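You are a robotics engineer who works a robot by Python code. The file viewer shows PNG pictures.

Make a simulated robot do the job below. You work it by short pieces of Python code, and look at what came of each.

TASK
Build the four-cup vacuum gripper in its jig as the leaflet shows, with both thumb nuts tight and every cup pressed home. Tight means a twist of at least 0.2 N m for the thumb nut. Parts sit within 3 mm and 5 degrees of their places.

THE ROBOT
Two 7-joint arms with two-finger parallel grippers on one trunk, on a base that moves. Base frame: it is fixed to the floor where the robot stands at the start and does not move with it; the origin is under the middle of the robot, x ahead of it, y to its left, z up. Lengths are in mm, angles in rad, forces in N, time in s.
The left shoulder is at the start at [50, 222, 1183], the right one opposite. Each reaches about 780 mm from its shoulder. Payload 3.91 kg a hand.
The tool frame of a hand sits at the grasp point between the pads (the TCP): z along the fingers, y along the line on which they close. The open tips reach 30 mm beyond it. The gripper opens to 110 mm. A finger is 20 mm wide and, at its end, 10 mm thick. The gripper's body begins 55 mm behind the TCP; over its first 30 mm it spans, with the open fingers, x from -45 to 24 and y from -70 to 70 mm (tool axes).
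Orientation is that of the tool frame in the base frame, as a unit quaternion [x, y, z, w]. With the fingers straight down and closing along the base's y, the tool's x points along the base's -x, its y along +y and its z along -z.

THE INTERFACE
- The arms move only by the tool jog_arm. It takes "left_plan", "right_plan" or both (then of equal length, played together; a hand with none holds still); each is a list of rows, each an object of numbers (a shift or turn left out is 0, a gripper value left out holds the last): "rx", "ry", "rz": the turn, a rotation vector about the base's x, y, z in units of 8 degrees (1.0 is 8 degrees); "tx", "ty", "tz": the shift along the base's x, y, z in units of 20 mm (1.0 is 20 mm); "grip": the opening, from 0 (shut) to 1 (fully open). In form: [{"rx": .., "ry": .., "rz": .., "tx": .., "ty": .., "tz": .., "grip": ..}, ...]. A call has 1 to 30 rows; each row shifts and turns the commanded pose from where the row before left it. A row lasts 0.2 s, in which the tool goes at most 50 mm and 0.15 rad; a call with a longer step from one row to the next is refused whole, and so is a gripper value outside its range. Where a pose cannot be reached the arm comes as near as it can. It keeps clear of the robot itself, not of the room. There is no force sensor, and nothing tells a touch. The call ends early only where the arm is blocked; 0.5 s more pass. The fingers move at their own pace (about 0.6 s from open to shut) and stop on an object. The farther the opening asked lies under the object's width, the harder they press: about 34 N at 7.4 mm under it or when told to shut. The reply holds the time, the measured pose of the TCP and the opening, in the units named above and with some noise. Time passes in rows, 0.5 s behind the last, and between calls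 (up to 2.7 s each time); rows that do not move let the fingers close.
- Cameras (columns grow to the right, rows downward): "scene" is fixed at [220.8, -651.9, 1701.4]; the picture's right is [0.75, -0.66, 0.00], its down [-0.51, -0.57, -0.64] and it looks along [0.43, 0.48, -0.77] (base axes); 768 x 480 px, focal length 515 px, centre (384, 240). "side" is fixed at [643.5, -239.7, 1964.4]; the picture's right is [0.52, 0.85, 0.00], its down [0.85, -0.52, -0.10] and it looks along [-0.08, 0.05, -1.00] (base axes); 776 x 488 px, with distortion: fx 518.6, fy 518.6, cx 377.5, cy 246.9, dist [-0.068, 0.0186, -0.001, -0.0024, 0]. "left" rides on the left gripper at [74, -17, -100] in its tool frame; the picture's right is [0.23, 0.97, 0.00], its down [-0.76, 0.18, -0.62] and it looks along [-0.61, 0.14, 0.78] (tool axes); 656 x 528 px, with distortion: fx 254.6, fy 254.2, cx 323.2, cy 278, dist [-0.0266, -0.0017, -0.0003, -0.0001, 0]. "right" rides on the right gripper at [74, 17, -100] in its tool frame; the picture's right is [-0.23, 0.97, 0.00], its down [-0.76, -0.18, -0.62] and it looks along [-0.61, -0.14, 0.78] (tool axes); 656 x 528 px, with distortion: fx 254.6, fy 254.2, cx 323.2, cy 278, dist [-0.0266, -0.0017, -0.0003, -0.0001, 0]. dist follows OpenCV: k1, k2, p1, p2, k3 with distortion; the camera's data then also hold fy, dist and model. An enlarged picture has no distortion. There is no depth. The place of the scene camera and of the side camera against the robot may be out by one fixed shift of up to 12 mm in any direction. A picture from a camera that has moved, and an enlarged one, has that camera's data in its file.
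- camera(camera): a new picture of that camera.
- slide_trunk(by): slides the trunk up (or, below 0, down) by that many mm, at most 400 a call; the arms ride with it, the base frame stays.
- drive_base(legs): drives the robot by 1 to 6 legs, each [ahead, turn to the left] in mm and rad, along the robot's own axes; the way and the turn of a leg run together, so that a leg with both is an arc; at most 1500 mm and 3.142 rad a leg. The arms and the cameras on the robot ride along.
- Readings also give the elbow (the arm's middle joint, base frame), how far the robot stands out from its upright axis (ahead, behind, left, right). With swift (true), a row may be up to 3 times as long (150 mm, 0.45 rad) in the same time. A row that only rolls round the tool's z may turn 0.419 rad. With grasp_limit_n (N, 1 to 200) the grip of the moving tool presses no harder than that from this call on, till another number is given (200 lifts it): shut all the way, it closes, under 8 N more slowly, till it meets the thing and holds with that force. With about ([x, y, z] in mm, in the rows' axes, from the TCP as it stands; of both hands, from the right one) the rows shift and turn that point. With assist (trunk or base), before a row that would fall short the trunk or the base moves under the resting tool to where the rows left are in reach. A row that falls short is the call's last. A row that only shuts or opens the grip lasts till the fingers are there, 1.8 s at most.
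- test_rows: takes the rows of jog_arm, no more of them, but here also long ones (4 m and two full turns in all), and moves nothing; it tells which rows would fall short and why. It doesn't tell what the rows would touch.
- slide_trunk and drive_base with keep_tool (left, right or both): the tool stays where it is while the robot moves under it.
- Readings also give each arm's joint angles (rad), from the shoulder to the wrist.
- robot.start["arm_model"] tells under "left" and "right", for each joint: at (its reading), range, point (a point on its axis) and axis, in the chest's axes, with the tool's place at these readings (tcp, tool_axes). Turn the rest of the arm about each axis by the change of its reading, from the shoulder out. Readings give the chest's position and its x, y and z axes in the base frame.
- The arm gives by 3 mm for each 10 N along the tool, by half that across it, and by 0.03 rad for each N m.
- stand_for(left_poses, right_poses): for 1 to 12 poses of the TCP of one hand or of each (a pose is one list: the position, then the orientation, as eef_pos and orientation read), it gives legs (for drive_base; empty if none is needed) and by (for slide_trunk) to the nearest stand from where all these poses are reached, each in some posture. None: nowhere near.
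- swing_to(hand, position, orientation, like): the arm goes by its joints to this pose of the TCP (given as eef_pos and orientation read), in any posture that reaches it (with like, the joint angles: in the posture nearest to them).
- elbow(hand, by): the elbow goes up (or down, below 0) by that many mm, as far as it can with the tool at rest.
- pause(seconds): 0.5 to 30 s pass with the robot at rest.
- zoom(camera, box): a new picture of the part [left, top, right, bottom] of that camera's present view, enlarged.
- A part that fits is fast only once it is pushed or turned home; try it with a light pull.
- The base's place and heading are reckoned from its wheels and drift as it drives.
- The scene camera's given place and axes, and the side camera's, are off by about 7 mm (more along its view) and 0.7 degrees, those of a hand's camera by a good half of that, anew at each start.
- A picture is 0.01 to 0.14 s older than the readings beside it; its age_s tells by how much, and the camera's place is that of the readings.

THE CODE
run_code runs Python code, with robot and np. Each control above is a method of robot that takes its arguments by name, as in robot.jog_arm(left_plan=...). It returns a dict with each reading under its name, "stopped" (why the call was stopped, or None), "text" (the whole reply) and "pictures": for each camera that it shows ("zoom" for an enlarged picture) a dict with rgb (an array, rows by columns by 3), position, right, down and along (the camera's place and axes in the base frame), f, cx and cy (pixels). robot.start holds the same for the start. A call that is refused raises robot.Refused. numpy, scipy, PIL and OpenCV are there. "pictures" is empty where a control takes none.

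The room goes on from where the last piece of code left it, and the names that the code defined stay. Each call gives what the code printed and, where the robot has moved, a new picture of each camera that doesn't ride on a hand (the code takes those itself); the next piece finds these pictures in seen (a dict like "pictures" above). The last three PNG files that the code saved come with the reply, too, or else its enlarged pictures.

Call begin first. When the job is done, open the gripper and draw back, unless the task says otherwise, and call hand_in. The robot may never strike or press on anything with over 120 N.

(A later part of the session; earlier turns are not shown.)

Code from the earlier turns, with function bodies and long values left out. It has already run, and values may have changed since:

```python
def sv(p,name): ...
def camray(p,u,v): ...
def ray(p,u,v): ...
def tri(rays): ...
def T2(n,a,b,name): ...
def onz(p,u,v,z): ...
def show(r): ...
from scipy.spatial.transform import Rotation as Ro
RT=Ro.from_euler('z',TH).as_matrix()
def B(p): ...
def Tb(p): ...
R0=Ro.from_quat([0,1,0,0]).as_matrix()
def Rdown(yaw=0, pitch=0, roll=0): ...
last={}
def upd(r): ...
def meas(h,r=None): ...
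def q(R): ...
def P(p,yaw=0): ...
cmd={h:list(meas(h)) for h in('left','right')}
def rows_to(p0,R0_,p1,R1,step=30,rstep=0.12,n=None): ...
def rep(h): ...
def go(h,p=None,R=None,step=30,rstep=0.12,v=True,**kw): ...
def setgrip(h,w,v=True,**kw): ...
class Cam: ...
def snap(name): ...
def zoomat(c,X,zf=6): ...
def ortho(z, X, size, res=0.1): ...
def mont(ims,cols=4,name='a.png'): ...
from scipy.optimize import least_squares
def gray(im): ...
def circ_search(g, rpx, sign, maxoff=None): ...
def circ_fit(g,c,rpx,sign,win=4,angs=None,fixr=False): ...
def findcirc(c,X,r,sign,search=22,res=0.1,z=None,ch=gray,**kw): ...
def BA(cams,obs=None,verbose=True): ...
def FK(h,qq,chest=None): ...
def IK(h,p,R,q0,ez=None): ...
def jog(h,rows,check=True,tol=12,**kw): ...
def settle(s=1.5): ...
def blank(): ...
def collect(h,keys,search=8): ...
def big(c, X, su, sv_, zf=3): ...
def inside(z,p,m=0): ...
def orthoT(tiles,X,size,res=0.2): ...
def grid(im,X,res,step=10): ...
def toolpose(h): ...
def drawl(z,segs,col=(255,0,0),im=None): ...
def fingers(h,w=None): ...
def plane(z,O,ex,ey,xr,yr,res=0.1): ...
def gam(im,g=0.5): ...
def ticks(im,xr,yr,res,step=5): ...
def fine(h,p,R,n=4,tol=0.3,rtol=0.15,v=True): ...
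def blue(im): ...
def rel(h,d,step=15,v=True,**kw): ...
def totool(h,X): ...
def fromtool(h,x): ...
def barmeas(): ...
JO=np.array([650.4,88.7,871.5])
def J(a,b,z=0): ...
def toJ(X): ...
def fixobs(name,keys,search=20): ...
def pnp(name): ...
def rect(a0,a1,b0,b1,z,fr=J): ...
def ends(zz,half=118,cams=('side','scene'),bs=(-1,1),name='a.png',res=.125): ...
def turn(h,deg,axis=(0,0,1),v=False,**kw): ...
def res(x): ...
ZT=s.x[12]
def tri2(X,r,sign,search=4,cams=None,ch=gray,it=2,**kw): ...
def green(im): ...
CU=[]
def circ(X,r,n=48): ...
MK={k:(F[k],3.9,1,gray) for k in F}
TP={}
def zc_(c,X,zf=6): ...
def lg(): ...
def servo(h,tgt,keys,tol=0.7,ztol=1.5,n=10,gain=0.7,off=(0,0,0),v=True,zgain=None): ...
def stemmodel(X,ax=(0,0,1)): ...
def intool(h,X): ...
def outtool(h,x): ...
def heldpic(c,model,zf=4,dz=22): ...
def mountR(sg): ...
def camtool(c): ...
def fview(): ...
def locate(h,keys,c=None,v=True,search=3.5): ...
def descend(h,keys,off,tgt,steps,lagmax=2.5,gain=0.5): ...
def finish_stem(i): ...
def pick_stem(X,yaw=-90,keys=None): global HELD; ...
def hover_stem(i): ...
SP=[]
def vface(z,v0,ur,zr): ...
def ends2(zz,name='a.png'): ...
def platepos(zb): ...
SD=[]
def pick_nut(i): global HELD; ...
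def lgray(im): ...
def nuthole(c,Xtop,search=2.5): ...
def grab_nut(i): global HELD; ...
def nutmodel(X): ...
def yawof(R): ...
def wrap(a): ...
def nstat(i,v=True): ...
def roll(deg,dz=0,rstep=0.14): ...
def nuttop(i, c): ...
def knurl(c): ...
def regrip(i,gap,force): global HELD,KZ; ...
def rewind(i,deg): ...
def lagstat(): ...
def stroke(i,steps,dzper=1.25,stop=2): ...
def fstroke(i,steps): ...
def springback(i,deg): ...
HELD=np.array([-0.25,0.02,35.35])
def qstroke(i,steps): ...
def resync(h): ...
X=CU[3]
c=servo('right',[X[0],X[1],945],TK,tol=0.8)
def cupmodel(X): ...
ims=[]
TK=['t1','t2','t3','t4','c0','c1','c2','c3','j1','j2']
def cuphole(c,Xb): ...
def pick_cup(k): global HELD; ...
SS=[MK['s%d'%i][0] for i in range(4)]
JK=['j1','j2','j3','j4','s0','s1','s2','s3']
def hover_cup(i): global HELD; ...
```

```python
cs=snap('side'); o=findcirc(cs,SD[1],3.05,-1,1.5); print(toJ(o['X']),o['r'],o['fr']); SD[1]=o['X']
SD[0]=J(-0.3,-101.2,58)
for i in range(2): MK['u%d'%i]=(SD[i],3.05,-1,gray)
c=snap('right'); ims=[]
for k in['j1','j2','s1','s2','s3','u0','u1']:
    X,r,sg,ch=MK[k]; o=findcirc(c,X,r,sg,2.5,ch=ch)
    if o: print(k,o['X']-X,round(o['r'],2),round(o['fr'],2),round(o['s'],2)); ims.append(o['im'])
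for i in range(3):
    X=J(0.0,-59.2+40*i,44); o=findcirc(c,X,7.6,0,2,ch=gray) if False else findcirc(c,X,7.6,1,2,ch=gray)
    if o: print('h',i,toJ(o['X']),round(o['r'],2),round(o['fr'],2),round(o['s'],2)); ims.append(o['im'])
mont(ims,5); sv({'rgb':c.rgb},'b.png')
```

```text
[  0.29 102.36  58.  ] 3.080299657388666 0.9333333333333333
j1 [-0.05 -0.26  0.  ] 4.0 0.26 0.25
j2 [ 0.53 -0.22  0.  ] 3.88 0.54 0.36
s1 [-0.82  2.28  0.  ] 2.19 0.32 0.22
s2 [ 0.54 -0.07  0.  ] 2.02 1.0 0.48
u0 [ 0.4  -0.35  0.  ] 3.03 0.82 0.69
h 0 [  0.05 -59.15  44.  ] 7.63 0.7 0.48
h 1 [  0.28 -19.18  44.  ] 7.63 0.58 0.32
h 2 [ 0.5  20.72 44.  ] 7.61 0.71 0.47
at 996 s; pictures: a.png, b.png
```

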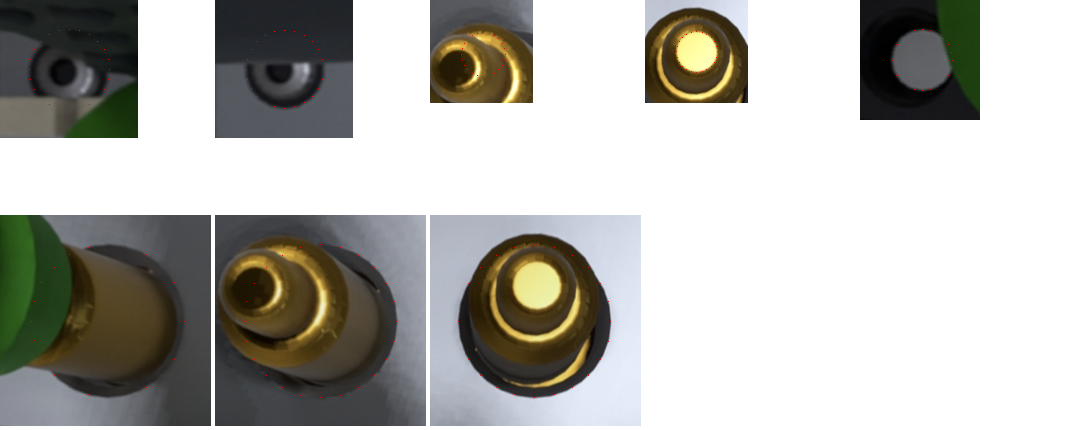

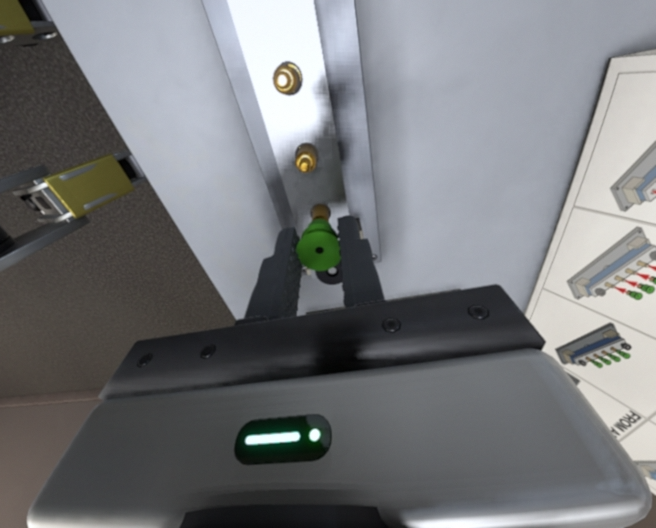

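```python
for i,(a,b) in enumerate([(-.38,-58.97),(-.14,-18.98),(.08,20.96),(.33,60.95)]): MK['h%d'%i]=(J(a,b,44),7.62,1,gray)
def locate(h,keys,c=None,v=True,search=3.0):
    c=c or snap(h); ob=[]
    for k in keys:
        X,r,sg,ch=MK[k]; p,R=c.pose()
        if ((X-p)@R)[2]<50 or np.linalg.norm(X-p)>330: continue
        u,v_=c.proj(X)
        if not(12<u<644 and 8<v_<335): continue
        o=findcirc(c,X,r,sg,search,ch=ch); smin,fmin=(0.28,0.52) if k[0]=='h' else (0.4,0.7)
        if o and o['s']>smin and o['fr']>fmin and abs(o['r']-r)<(0.15 if k[0]=='h' else 0.06*r+.05): o['k']=k; ob.append(o)
    if not ob: print('no marks'); return None,c
    p0=c.pose()[0]
    def res(x):
        out=[]
        for o in ob:
            p,d=o['cam'].ray(*o['px']); d=Ro.from_rotvec(x[3:]*.01).apply(d); out+=list(np.cross(MK[o['k']][0]-p-x[:3],d)/0.12)
        return np.r_[out,x[:3]/[1.5,1.5,0.8],x[3:]/0.2]
    s=least_squares(res,np.zeros(6),loss='soft_l1',f_scale=2); x=s.x
    dR=Ro.from_rotvec(x[3:]*.01).as_matrix()
    c2=Cam.__new__(Cam); c2.__dict__=dict(c.__dict__); c2.p0=p0+x[:3]+dR@(c.p0-p0); c2.R0=dR@c.R0
    pt=camtool(c)[0]; pt2,Rt2=camtool(c2); TP[h]=(pt2,Rt2,c2.p0,c2.R0); TP[h+'k']=[o['k'] for o in ob]
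    if v: print('loc',[o['k'] for o in ob],'TCP',pt2,'corr',pt2-pt,np.degrees(x[3:]*.01),'true-cmd',pt2-Tb(cmd[h][0]),'res',(np.abs(s.fun[:-6]).max()*.12).round(2))
    return pt2,c2
JK+=['h0','h1','h2','h3','u0','u1']
locate('right',JK)
c=servo('right',SS[0]+[0,0,2.5],JK,off=HELD,tol=0.4,n=14,gain=0.5); print(TP['rightk'])
def push_cup(i,steps,lagmax=4):
    p,c=locate('right',JK,v=False); b=outtool('right',HELD); z0=b[2]; tot=0
    for s in steps:
        e=(SS[i]-b)*[.4,.4,0]*(b[2]>SS[i][2]-2)
        rel('right',e+[0,0,-s],2,v=False); settle(.5); tot+=s
        p,c=locate('right',JK,v=False); b=outtool('right',HELD); lag=b[2]-(z0-tot)
        o=cuphole(c,b); hx=intool('right',o['X']-[0,0,23.7])-HELD
        print('  off',b-SS[i],'lag %.2f'%lag,'in-hand shift',hx[:2],'w',last['right_grip_width'],len(TP['rightk']))
        if lag>lagmax or abs(hx[0])>1.2: break
    return c
c=push_cup(0,[2.5,2,2,2,2,2,2])
mont([drawl(zc_(c,SS[0]+[0,0,5],5),cupmodel(outtool('right',HELD))+[circ(SS[0]-[0,0,26],7.6)]),zoomat(snap('scene'),SS[0],10).rgb],2)
```

```text
loc ['s2', 'h0', 'h1', 'h2', 'u0'] TCP [649.8   30.71 980.56] corr [-0.47  0.12 -0.17] [ 0.04 -0.02  0.01] true-cmd [ 0.3   1.81 -0.64] res 0.08
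servo err [-0.12 -0.28 -0.37] tries 2 tilt [-0.07  0.21]
['s2', 'h0', 'h1', 'h2']
  off [-0.09 -0.26 -0.45] lag -0.07 in-hand shift [-0.03 -0.03] w 23.8 5
  off [-0.02 -0.24 -2.55] lag -0.17 in-hand shift [-0.   -0.01] w 23.8 5
  off [-0.03 -0.24 -4.69] lag -0.31 in-hand shift [ 0.05 -0.02] w 23.8 5
  off [ 0.02 -0.23 -6.05] lag 0.33 in-hand shift [ 0.01 -0.01] w 23.8 5
  off [-0.01 -0.14 -8.23] lag 0.15 in-hand shift [0.04 0.01] w 23.8 4
  off [ 0.41 -0.13 -8.01] lag 2.37 in-hand shift [-0.02 -0.08] w 23.8 4
  off [ 0.29  0.   -8.03] lag 4.35 in-hand shift [-0.01 -0.1 ] w 23.8 4
at 1005 s; pictures: scene, side, a.png
```

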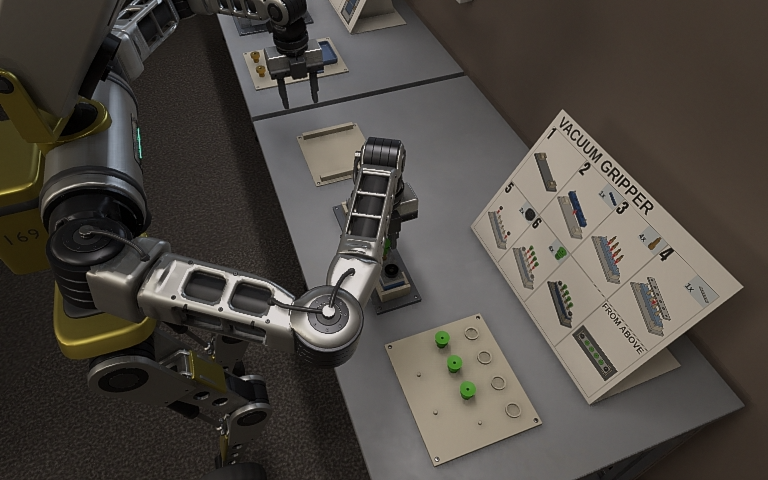

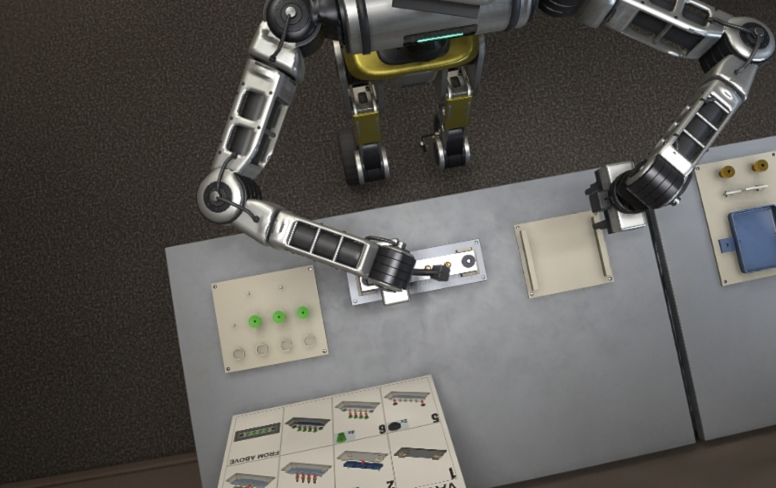

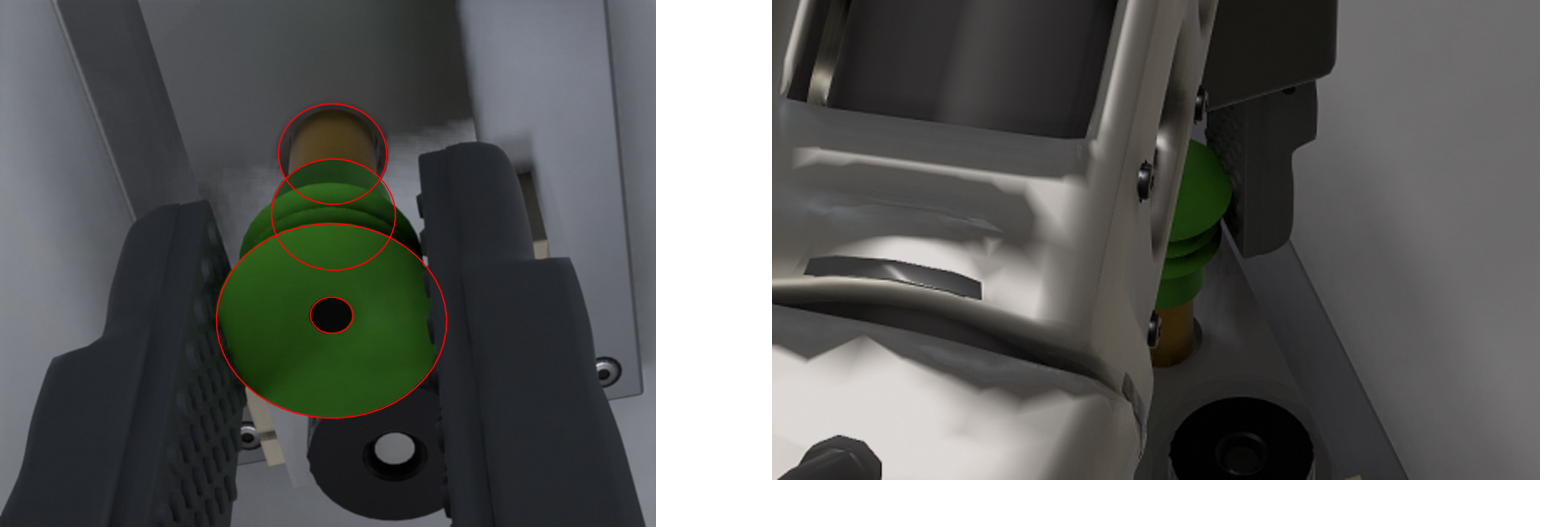

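```python
c=push_cup(0,[2,2],lagmax=9)
def cupstate(i,tag=''):
    p,c=locate('right',JK,v=False); b=outtool('right',HELD); o=cuphole(c,b); hx=intool('right',o['X']-[0,0,23.7])-HELD
    print(tag,'off',b-SS[i],'z-cmd %.2f'%(p[2]-Tb(cmd['right'][0])[2]),'in-hand shift',hx[:2],'w',last['right_grip_width']); return c
cupstate(0)
for k in range(5):
    rel('right',[0,0,2.5 if k<3 else 1.5],2,v=False); settle(.5); c=cupstate(0,'up')
blank()
```

```text
off [ 0.48  0.06 -8.07] lag 1.94 in-hand shift [-0.03 -0.09] w 23.8 5
  off [ 0.35  0.29 -8.17] lag 3.84 in-hand shift [-0.02 -0.17] w 23.8 5
 off [ 0.35  0.29 -8.17] z-cmd 7.82 in-hand shift [-0.02 -0.17] w 23.8
up off [ 0.51  0.31 -8.16] z-cmd 5.34 in-hand shift [-0.02 -0.1 ] w 23.8
up off [ 0.38  0.43 -8.07] z-cmd 2.92 in-hand shift [-0.   -0.11] w 23.8
up off [-0.07 -0.05 -7.99] z-cmd 0.50 in-hand shift [-0.08 -0.1 ] w 23.8
up off [ 0.06 -0.05 -7.97] z-cmd -0.98 in-hand shift [-0.04 -0.05] w 23.8
up off [ 0.16 -0.08 -7.61] z-cmd -2.12 in-hand shift [-0.05 -0.03] w 23.8
at 1012 s; pictures: scene, side, z.png
```

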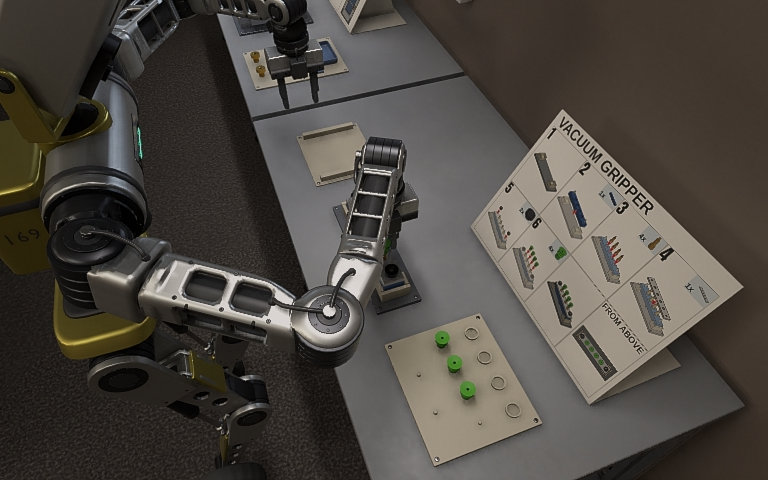

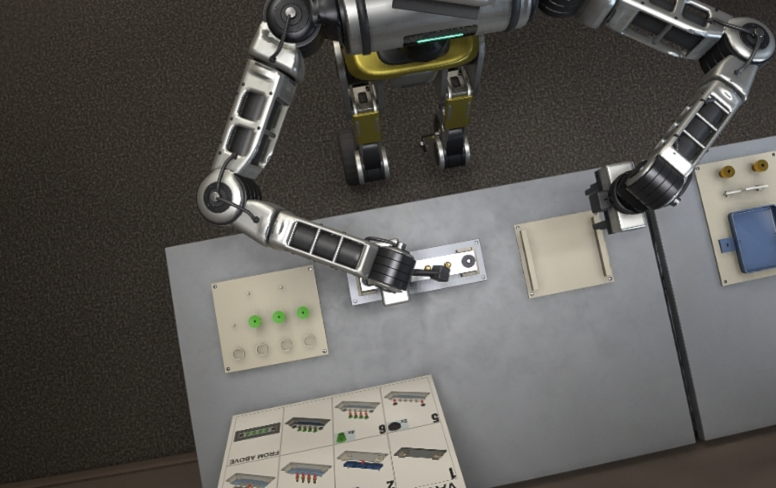

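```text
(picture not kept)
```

```python
def leave_cup(i):
    rel('right',[0,0,-5],2,v=False); settle(.5); cupstate(i,'repress'); rel('right',[0,0,3],2,v=False)
    setgrip('right',37,v=False); rel('right',[0,0,10],5,v=False); rel('right',[0,0,30],15,v=False); settle(.5)
    p,c=locate('right',JK,v=False); o=cuphole(c,SS[i]-[0,0,8]); print('cup hole',o['X']-SS[i],o['r'])
    MK['k%d'%i]=(SS[i]+[0,0,-8+23.7],2.44,1,green); JK.append('k%d'%i)
    im=drawl(zc_(c,SS[i]+[0,0,3],6),cupmodel(SS[i]-[0,0,8])); resync('right'); return im
i0=leave_cup(0)
ims=pick_cup(1); i2=hover_cup(1); mont([i0,ims[2],i2[1]],3)
```

```text
repress off [ 0.25  0.15 -7.96] z-cmd 2.54 in-hand shift [-0.02 -0.08] w 23.8
cup hole [-0.19 -0.25 15.7 ] 2.4374447742081937
servo err [0.16 0.49 0.03] tries 1 tilt [-0.09  0.26]
servo err [ 0.32  0.33 -0.15] tries 13 tilt [-0.11  0.26]
['c1', 'c2', 'c3']
held [-1.    0.01 38.41] 23.9 2.484513610934307 1.0
lifted [-0.96 -0.02 38.41] 23.9 2.4819434409203103 z 918.319973402904
loc ['j1', 's1', 's3', 'h1', 'h2', 'h3'] TCP [ 649.9    70.14 1008.38] corr [ 0.44  0.8  -1.72] [ 0.15 -0.05  0.03] true-cmd [-0.23  0.47 -1.62] res 0.11
in hand [-1.03  0.02 38.41] 2.4686424489702716
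servo err [0.   0.12 0.26] tries 7 tilt [-0.07  0.18]
['s3', 'h1', 'h2', 'h3', 'k0']
at 1052 s; pictures: scene, side, a.png
```

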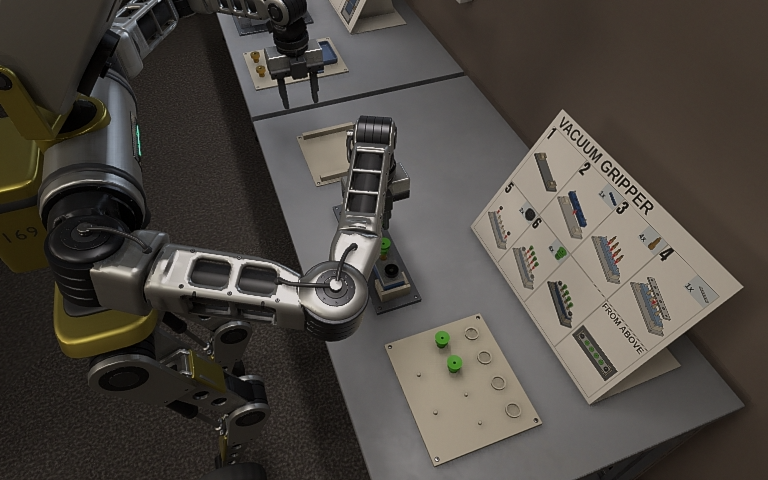

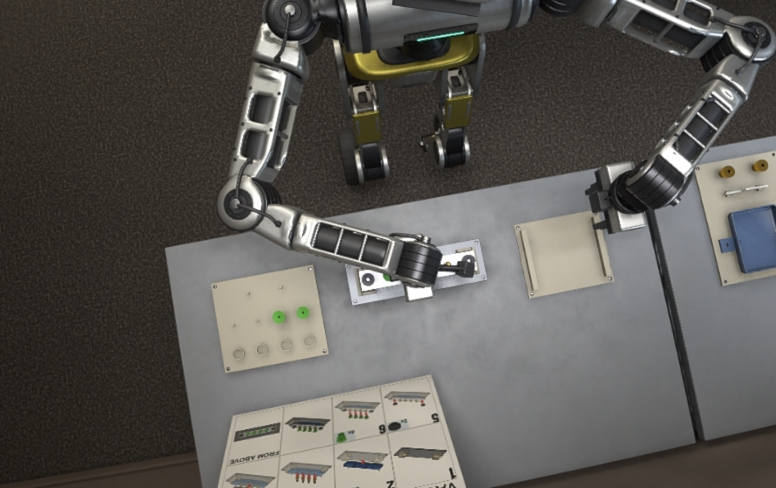

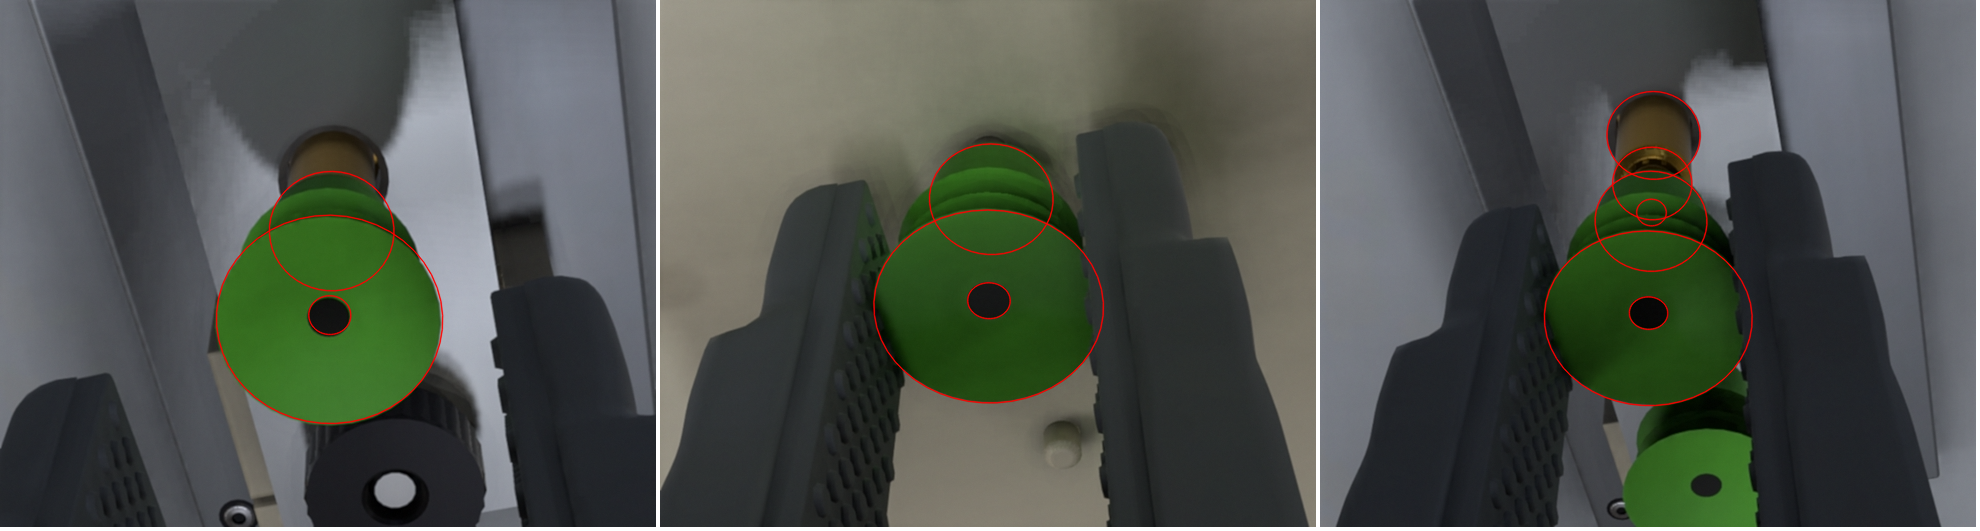

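```python
def seat_cup(i):
    p,c=locate('right',JK,v=False); base=p[2]-Tb(cmd['right'][0])[2]; print('free z-cmd %.2f'%base)
    push_cup(i,[3,2,2,2,2,2,2,2],lagmax=3.5)
    d=outtool('right',HELD)[2]-SS[i][2]
    if d>-6.5: raise RuntimeError('cup not on: %.1f'%d)
    for k in range(4):
        if TP['right'][0][2]-Tb(cmd['right'][0])[2]-base>7: break
        rel('right',[0,0,-2],2,v=False); settle(.5); cupstate(i,'press')
    ex=TP['right'][0][2]-Tb(cmd['right'][0])[2]-base
    rel('right',[0,0,ex],2,v=False); settle(.5); cupstate(i,'free')
    rel('right',[0,0,1.6],2,v=False); settle(.5); cupstate(i,'pull')
seat_cup(1); i0=leave_cup(1)
ims=pick_cup(2); i2=hover_cup(2); mont([i0,ims[2],i2[1]],3)
```

```text
free z-cmd -1.14
  off [0.04 0.   0.5 ] lag 0.24 in-hand shift [-0.02  0.04] w 23.9 5
  off [-0.   -0.04 -1.57] lag 0.17 in-hand shift [-0.02  0.04] w 23.9 5
  off [ 0.31  0.54 -3.62] lag 0.12 in-hand shift [0.   0.05] w 23.9 5
  off [ 0.21  0.4  -6.08] lag -0.34 in-hand shift [0.01 0.08] w 23.9 5
  off [ 0.15  0.35 -8.1 ] lag -0.36 in-hand shift [-0.03  0.02] w 23.9 4
  off [ 0.03  0.12 -9.33] lag 0.41 in-hand shift [-0.01  0.07] w 23.9 5
  off [-0.24 -0.15 -9.37] lag 2.37 in-hand shift [-0.02  0.07] w 23.9 4
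  off [-0.29 -0.16 -9.43] lag 4.31 in-hand shift [-0.02 -0.02] w 23.9 5
press off [-0.28 -0.11 -9.46] z-cmd 5.15 in-hand shift [ 0.   -0.04] w 23.9
press off [-0.26 -0.06 -9.46] z-cmd 7.15 in-hand shift [-0.01 -0.07] w 23.9
free off [-0.3  -0.04 -9.3 ] z-cmd -0.98 in-hand shift [-0.04  0.02] w 23.9
pull off [-0.21  0.09 -9.07] z-cmd -2.35 in-hand shift [-0.01  0.09] w 23.9
repress off [-0.19  0.19 -9.22] z-cmd 2.50 in-hand shift [-0.07 -0.01] w 23.9
cup hole [ 0.32  0.04 15.7 ] 2.4380787749370305
servo err [-0.11  0.54 -0.58] tries 1 tilt [-0.11  0.11]
servo err [-0.05  0.3  -0.64] tries 0 tilt [-0.09  0.26]
['t2', 't3', 'c2', 'c3']
held [-0.53  0.13 37.38] 24.0 2.4660139071561527 1.0
lifted [-0.56  0.12 37.38] 24.0 2.4657495738995183 z 918.0496289185326
loc ['j3', 's2', 'h2', 'h3', 'u1', 'k0'] TCP [ 650.99  109.4  1007.93] corr [-0.23 -0.21 -0.93] [0.23 0.02 0.  ] true-cmd [ 0.74  0.18 -2.07] res 0.18
in hand [-0.6   0.14 37.38] 2.458011710838525
servo err [-0.26 -0.22  0.22] tries 12 tilt [-0.11  0.34]
['j3', 'h2', 'h3', 'u1', 'k1']
at 1097 s; pictures: scene, side, a.png
```

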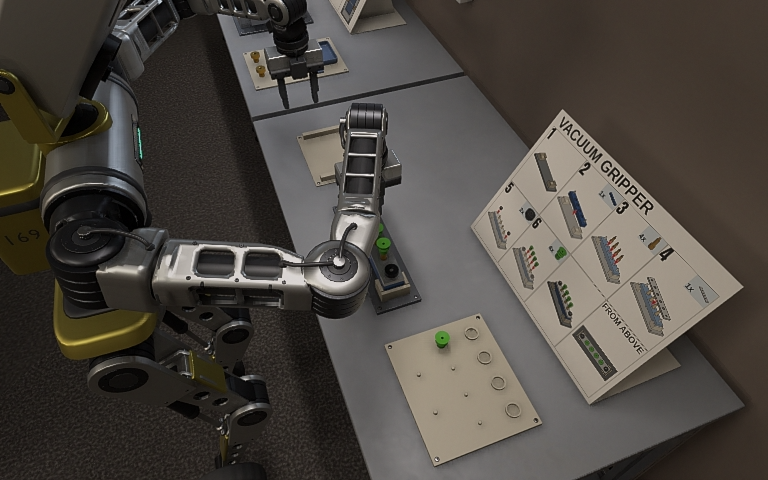

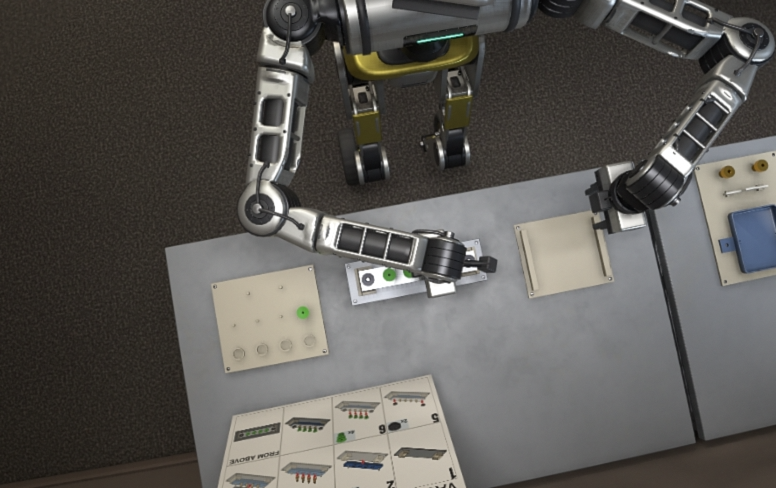

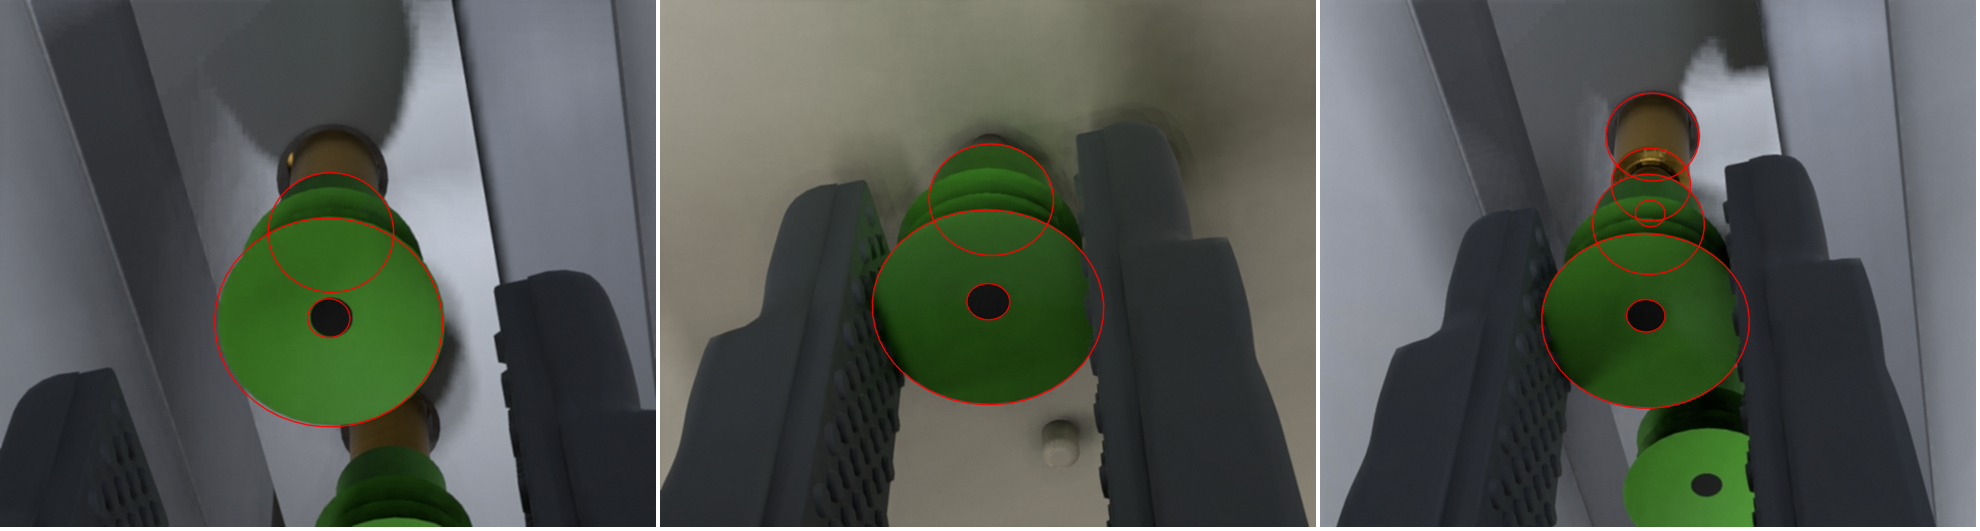

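```python
seat_cup(2); i0=leave_cup(2)
ims=pick_cup(3); i2=hover_cup(3); mont([i0,ims[2],i2[1]],3)
```

```text
free z-cmd -1.72
  off [-0.3  -0.16  0.23] lag 0.01 in-hand shift [-0.02 -0.  ] w 24.0 5
  off [-0.34 -0.25 -1.92] lag -0.14 in-hand shift [-0.05  0.01] w 24.0 5
  off [-0.25 -0.22 -3.34] lag 0.44 in-hand shift [-0.04  0.02] w 24.0 5
  off [-0.3  -0.16 -5.46] lag 0.32 in-hand shift [-0.03  0.03] w 24.0 5
  off [-0.31 -0.2  -7.5 ] lag 0.28 in-hand shift [-0.03  0.04] w 24.0 5
  off [ 0.32 -0.48 -8.62] lag 1.16 in-hand shift [-0.05  0.04] w 24.0 5
  off [ 0.33 -0.07 -8.66] lag 3.12 in-hand shift [-0.06 -0.01] w 24.0 5
  off [ 0.27  0.05 -8.82] lag 4.96 in-hand shift [-0.05 -0.02] w 24.0 4
press off [ 0.32  0.17 -8.85] z-cmd 5.21 in-hand shift [-0.06 -0.04] w 24.0
press off [ 0.38  0.33 -8.86] z-cmd 7.20 in-hand shift [-0.07 -0.07] w 24.0
free off [ 0.41  0.22 -8.63] z-cmd -1.49 in-hand shift [-0.06  0.01] w 24.0
pull off [-0.23  0.43 -8.25] z-cmd -2.71 in-hand shift [-0.07  0.03] w 24.0
repress off [ 0.18  0.58 -8.63] z-cmd 1.90 in-hand shift [-0.08 -0.03] w 24.0
cup hole [ 0.38  0.45 15.7 ] 2.4324248416869114
servo err [-0.51 -0.78  0.52] tries 0 tilt [-0.06  0.47]
servo err [-0.35 -0.12 -0.01] tries 2 tilt [-0.11  0.47]
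['t2', 't3', 'c3', 'j1']
held [-0.85 -0.05 38.95] 24.0 2.4852357681844395 1.0
lifted [-0.85 -0.11 38.95] 24.0 2.4886471783919255 z 917.5938494234612
loc ['j3', 'j4', 's3', 'h3', 'u1', 'k1'] TCP [ 650.7   148.24 1009.8 ] corr [-0.25 -0.2  -2.09] [ 0.23 -0.01  0.02] true-cmd [ 0.   -1.12 -0.2 ] res 0.15
in hand [-0.88 -0.05 38.95] 2.489039013791622
servo err [ 0.14  0.19 -0.04] tries 9 tilt [-0.04  0.32]
['j3', 'j4', 'h3', 'u1', 'k2']
at 1141 s; pictures: scene, side, a.png
```

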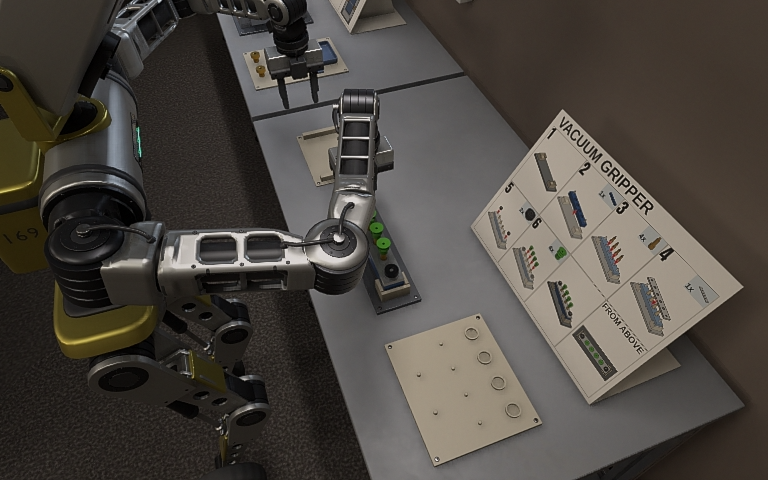

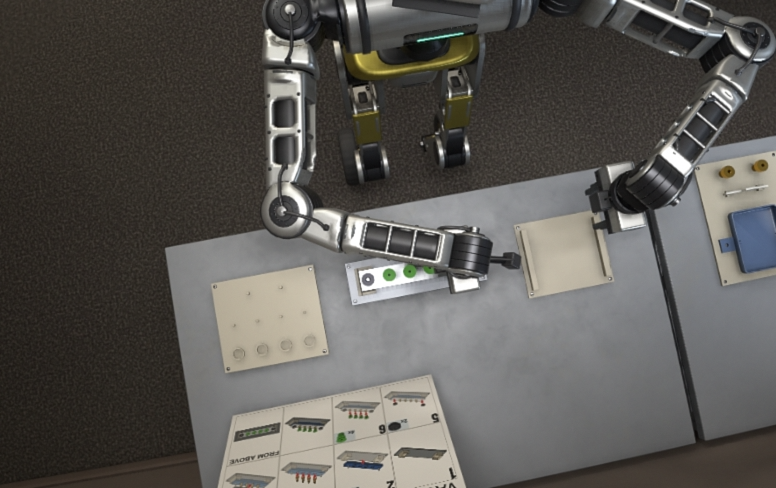

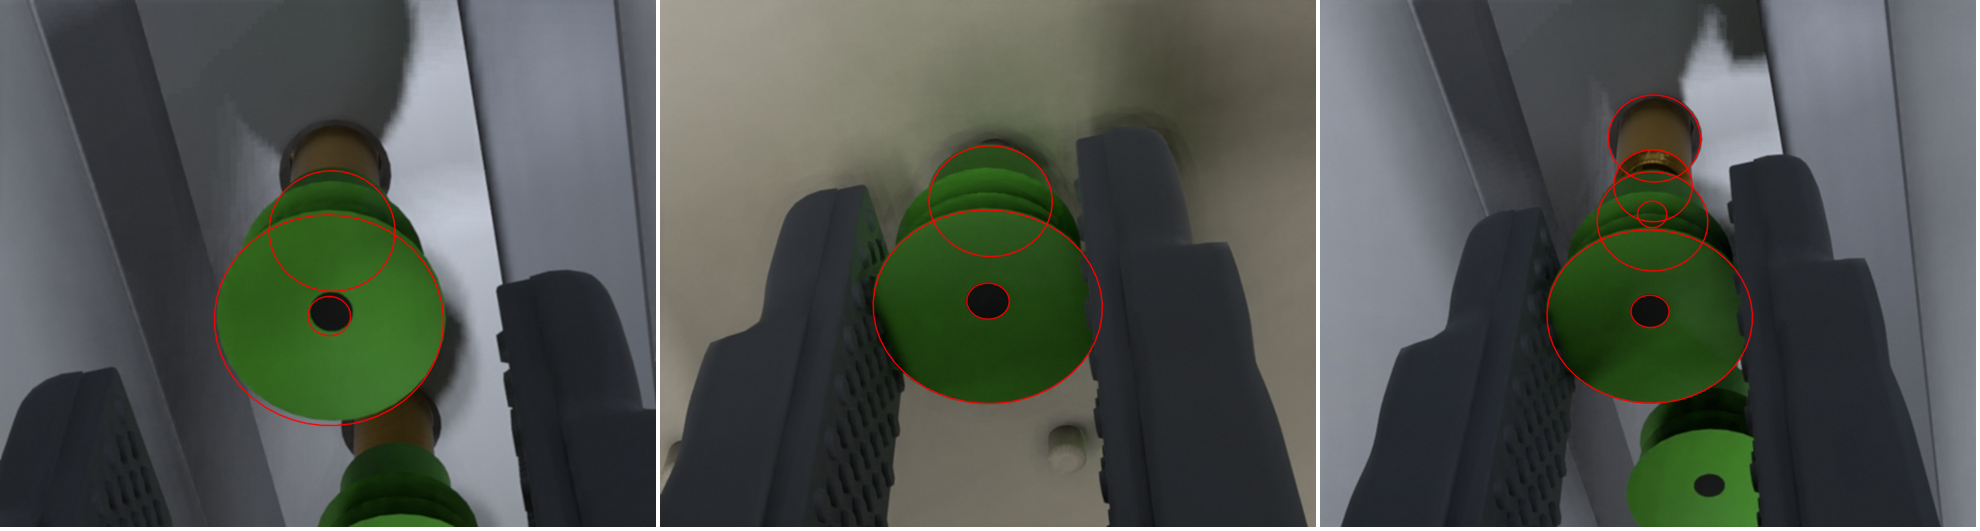

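```python
HELD=np.array([-0.05,0.1,37.65]); p,c=locate('right',JK); o=cuphole(c,outtool('right',HELD)); HELD=intool('right',o['X']-[0,0,23.7]); print(HELD,o['r'])
c=servo('right',SS[3]+[0,0,3],JK,off=HELD,tol=0.4,n=14,gain=0.5)
seat_cup(3); i0=leave_cup(3)
rel('right',[0,0,25],15,v=False)
go('right',[600,-150,1040],v=False); setgrip('right',110,v=False); go('right',[470,-260,1050],Rdown(-90),v=False); setgrip('left',110,v=False); settle(2)
cams=[snap('side'),snap('scene')]
for i in range(4):
    X,o,e=tri2(SS[i]+[0,0,15.7],2.44,1,3,cams,ch=green); print('cup',toJ(X),'above stem tip as measured before %.2f'%(X[2]-SP[i][2]),e[0].round(2))
mont([i0,gam(zoomat(cams[1],J(0,0,55),4.5).rgb,.75)],2)
```

```text
loc ['j3', 'j4', 'h3', 'u1', 'k2'] TCP [650.93 150.19 983.21] corr [ 1.   -0.46  0.27] [ 0.09 -0.04 -0.06] true-cmd [-0.14  0.08  1.  ] res 0.22
[ 0.01  0.14 37.65] 2.4654897069823414
servo err [-0.07  0.09  0.15] tries 2 tilt [-0.02  0.29]
free z-cmd 0.58
  off [-0.05 -0.    1.02] lag 0.86 in-hand shift [-0.01 -0.01] w 24.0 5
  off [ 0.01 -0.06 -1.48] lag 0.37 in-hand shift [-0.03  0.01] w 24.0 5
  off [ 0.63 -1.1  -3.75] lag 0.09 in-hand shift [-0.01  0.01] w 24.0 5
  off [ 0.12 -0.79 -5.11] lag 0.73 in-hand shift [ 0.01 -0.  ] w 24.0 4
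  off [ 0.13 -0.76 -7.66] lag 0.19 in-hand shift [-0.04  0.01] w 24.0 5
  off [ 0.29 -0.29 -7.82] lag 2.03 in-hand shift [-0.05 -0.05] w 24.0 4
  off [ 0.25 -0.24 -7.76] lag 4.09 in-hand shift [-0.04 -0.09] w 24.0 4
press off [ 0.22 -0.34 -7.85] z-cmd 6.58 in-hand shift [-0.1  -0.09] w 24.0
press off [ 0.21 -0.28 -7.86] z-cmd 8.56 in-hand shift [-0.11 -0.12] w 24.0
free off [ 0.34 -0.5  -7.71] z-cmd 0.73 in-hand shift [-0.04  0.02] w 24.0
pull off [ 0.37 -0.49 -7.42] z-cmd -0.58 in-hand shift [-0.02  0.05] w 24.0
repress off [ 0.14 -0.1  -7.77] z-cmd 4.07 in-hand shift [-0.02 -0.1 ] w 24.0
cup hole [-0.13 -0.22 15.7 ] 2.4367406590570386
cup [ -0.53 -59.08  85.05] above stem tip as measured before 16.33 0.03
cup [  0.27 -19.14  85.26] above stem tip as measured before 16.21 0.02
cup [ 0.26 20.97 85.49] above stem tip as measured before 16.22 0.04
cup [ 0.11 60.56 85.75] above stem tip as measured before 16.25 0.05
at 1168 s; pictures: scene, side, a.png
```

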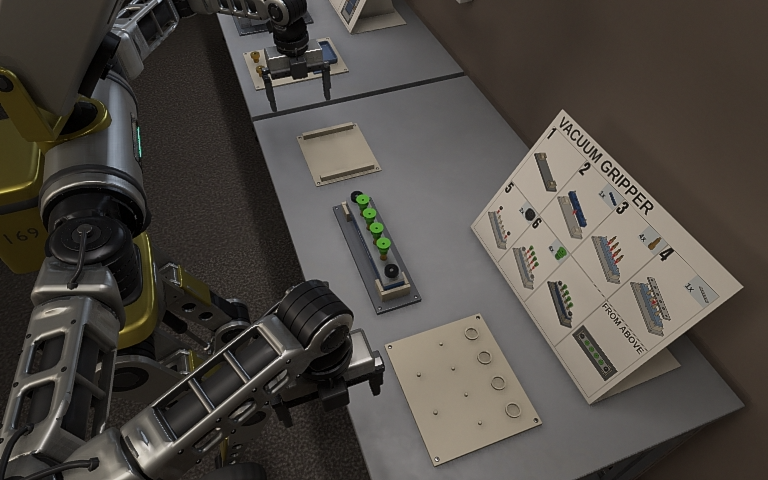

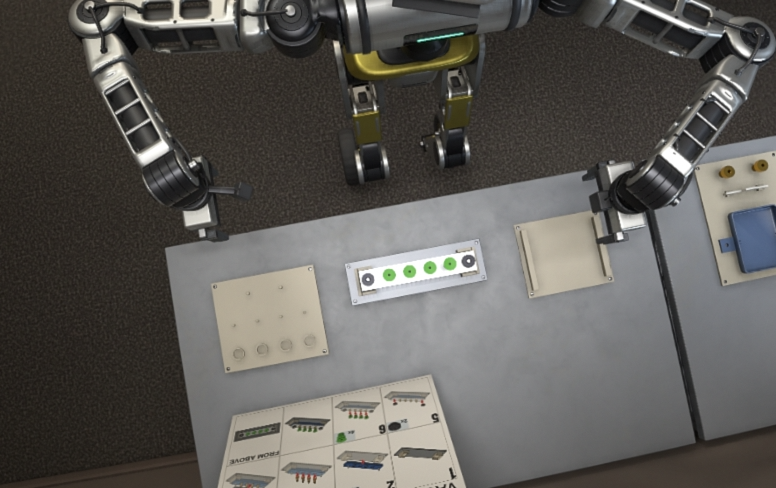

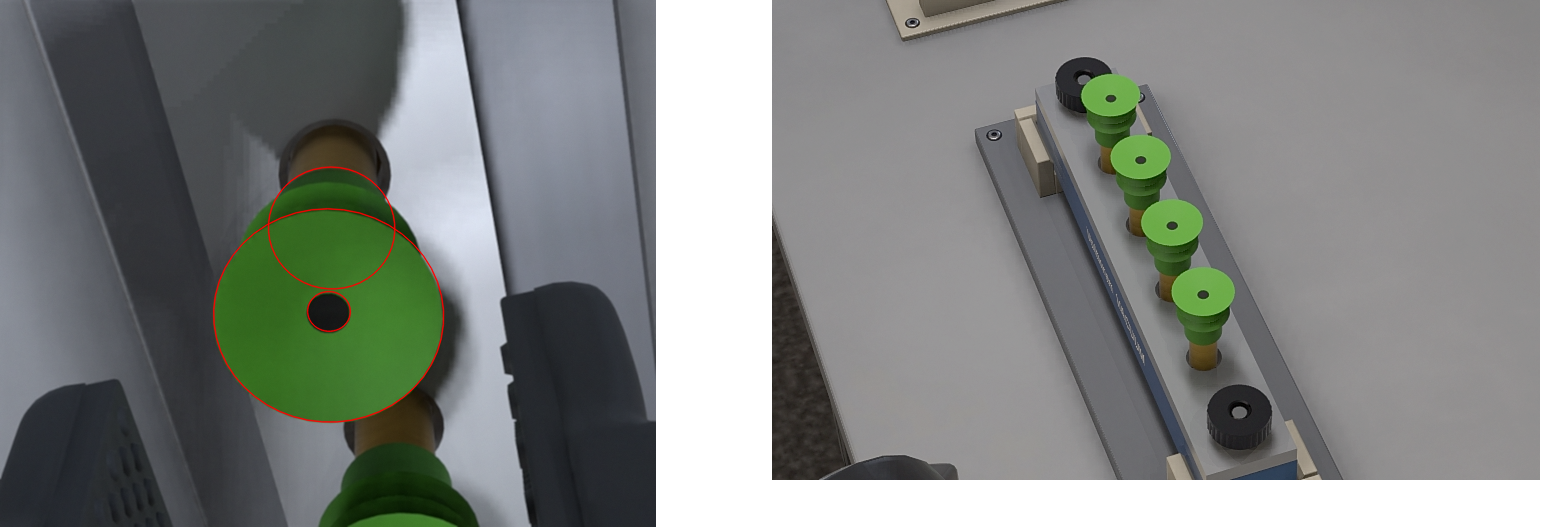

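```python
resync('left')
Rv=RT@Ro.from_euler('z',-40,degrees=True).as_matrix()@Ro.from_euler('y',-58,degrees=True).as_matrix()@R0
go('left',[560,260,1050],Rdown(-40),v=False)
go('left',[545,200,1020],Rv,step=20)
go('left',[545,190,965],Rv,step=10); settle(1)
c=snap('left'); sv({'rgb':c.rgb},'b.png'); print(c.pose()[0])
mont([gam(zoomat(c,X,6).rgb,.75) for X in(J(0,80,58),J(0,-20,58))],2)
```

```text
Traceback (most recent call last):
  File "code86", line 5, in <module>
    go('left',[545,200,1020],Rv,step=20)
    ~~^^^^^^^^^^^^^^^^^^^^^^^^^^^^^^^^^^
  File "code9", line 25, in go
    r=jog(h,rows_to(cmd[h][0],cmd[h][1],p1,R1,step,rstep),**kw)
  File "code14", line 7, in jog
    if any('short' in k for k in t): raise RuntimeError(t['text'])
                                     ^^^^^^^^^^^^^^^^^^^^^^^^^^^^^
RuntimeError: left hand would fall short: row 8, 9 (row 8: joint 4 at its end (1 is at the shoulder); short by 4.0 mm and 0.052 rad; the last pose is in reach with the trunk moved by 50.0 mm; with assist the robot looks for a place from which the rows are in reach)
at 1170 s; pictures: scene, side
```

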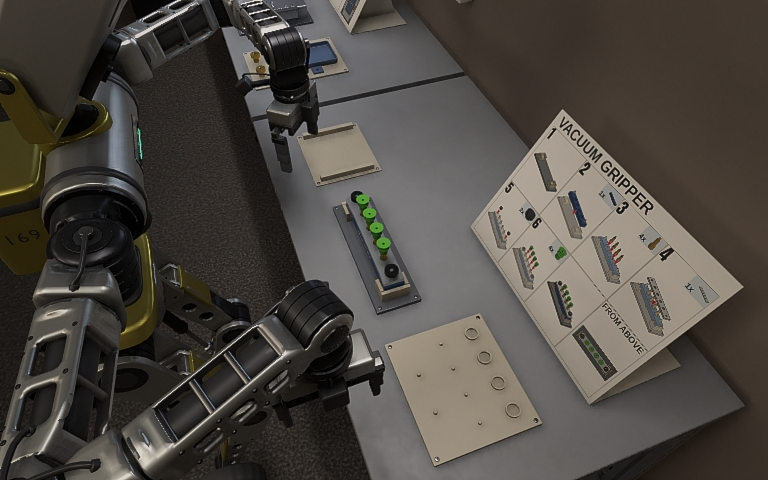

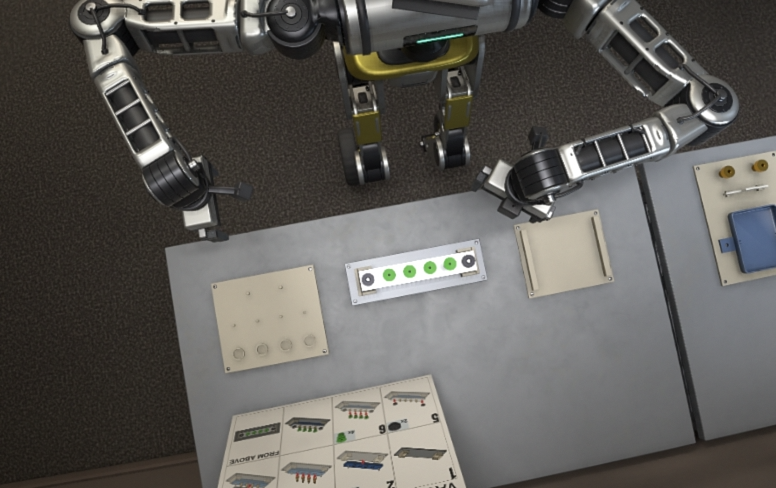

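```python
Rv=RT@Ro.from_euler('z',-55,degrees=True).as_matrix()@Ro.from_euler('y',-58,degrees=True).as_matrix()@R0
go('left',[560,235,1030],Rv,step=20)
go('left',[555,230,972],Rv,step=10); settle(1)
c=snap('left'); sv({'rgb':c.rgb},'b.png'); print(c.pose()[0])
mont([gam(zoomat(c,X,6).rgb,.75) for X in(J(0,75,58),J(0,-30,58))],2)
```

```text
left T[ 559.02  238.35 1028.3 ] err[-0.98  3.35 -1.7 ] rerr[0.03 0.2  0.18] w=109.5 q=[1.176, 1.077, -1.386, 2.47, 0.775, -0.721, 0.668] t=1171.8
left T[554.49 232.01 970.2 ] err[-0.51  2.01 -1.8 ] rerr[0.03 0.2  0.18] w=109.5 q=[1.0, 1.04, -1.457, 2.414, 0.496, -0.651, 0.733] t=1173.4
[471.42 320.02 965.89]
at 1174 s; pictures: scene, side, b.png, a.png
```

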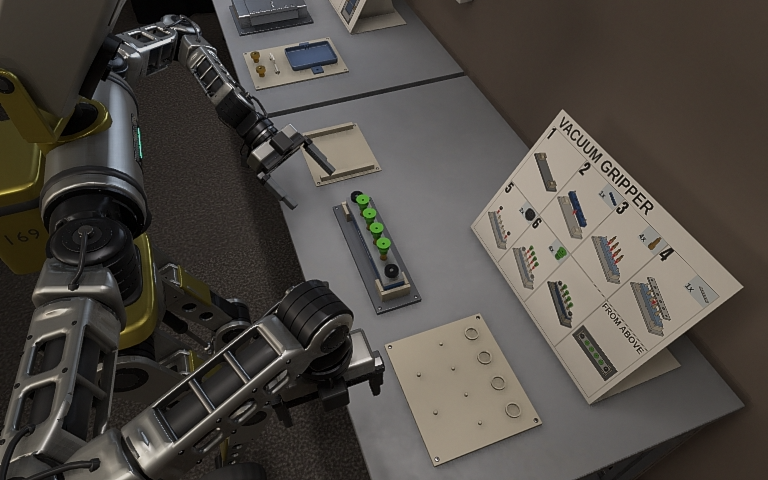

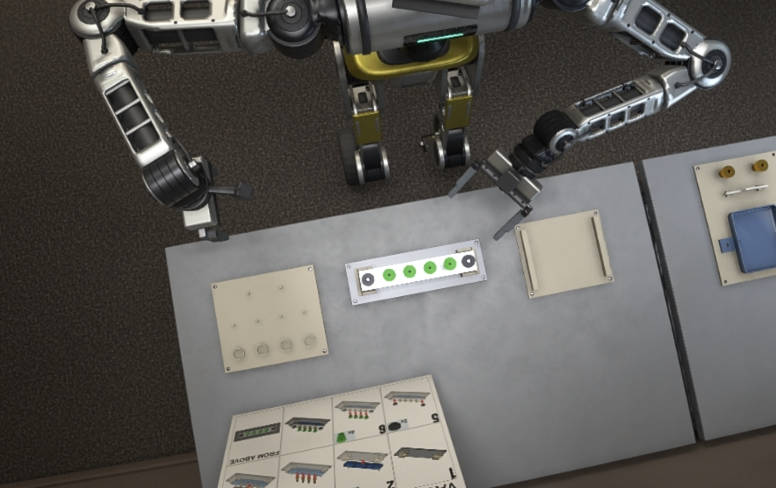

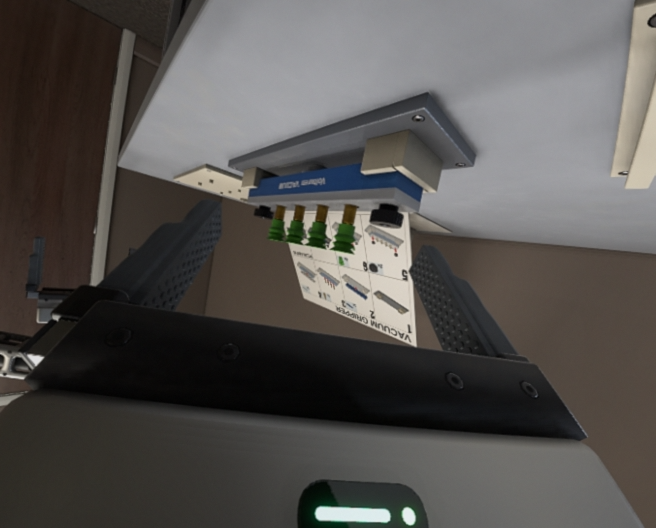

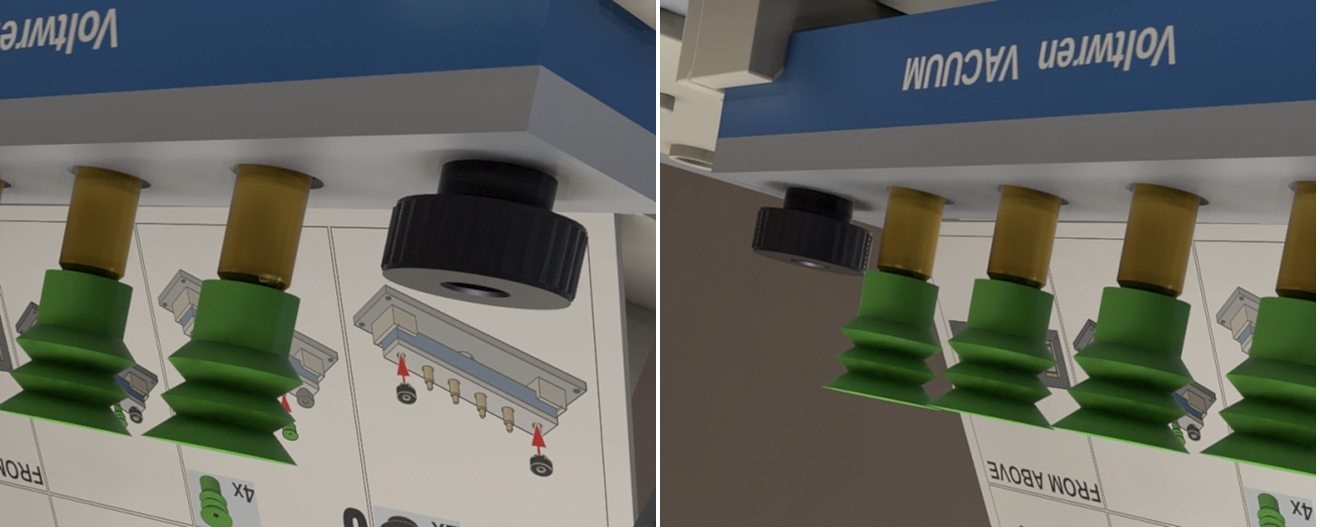

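```python
go('left',[560,235,1040],step=15,v=False)
go('left',[540,380,1080],Rdown(-40),step=25); settle(2)
ends(44,cams=('side',)); sv({'rgb':zoomat(snap('side'),J(0,0,50),4.5).rgb},'b.png')
print(last['left_grip_width'],last['right_grip_width'])
```

```text
left T[ 538.17  381.9  1079.9 ] err[-1.83  1.9  -0.1 ] rerr[0.   0.   0.04] w=109.5 q=[1.703, 1.011, -1.391, 2.168, 1.798, -1.77, 0.496] t=1178.2
109.5 110.3
at 1180 s; pictures: scene, side, a.png, b.png
```

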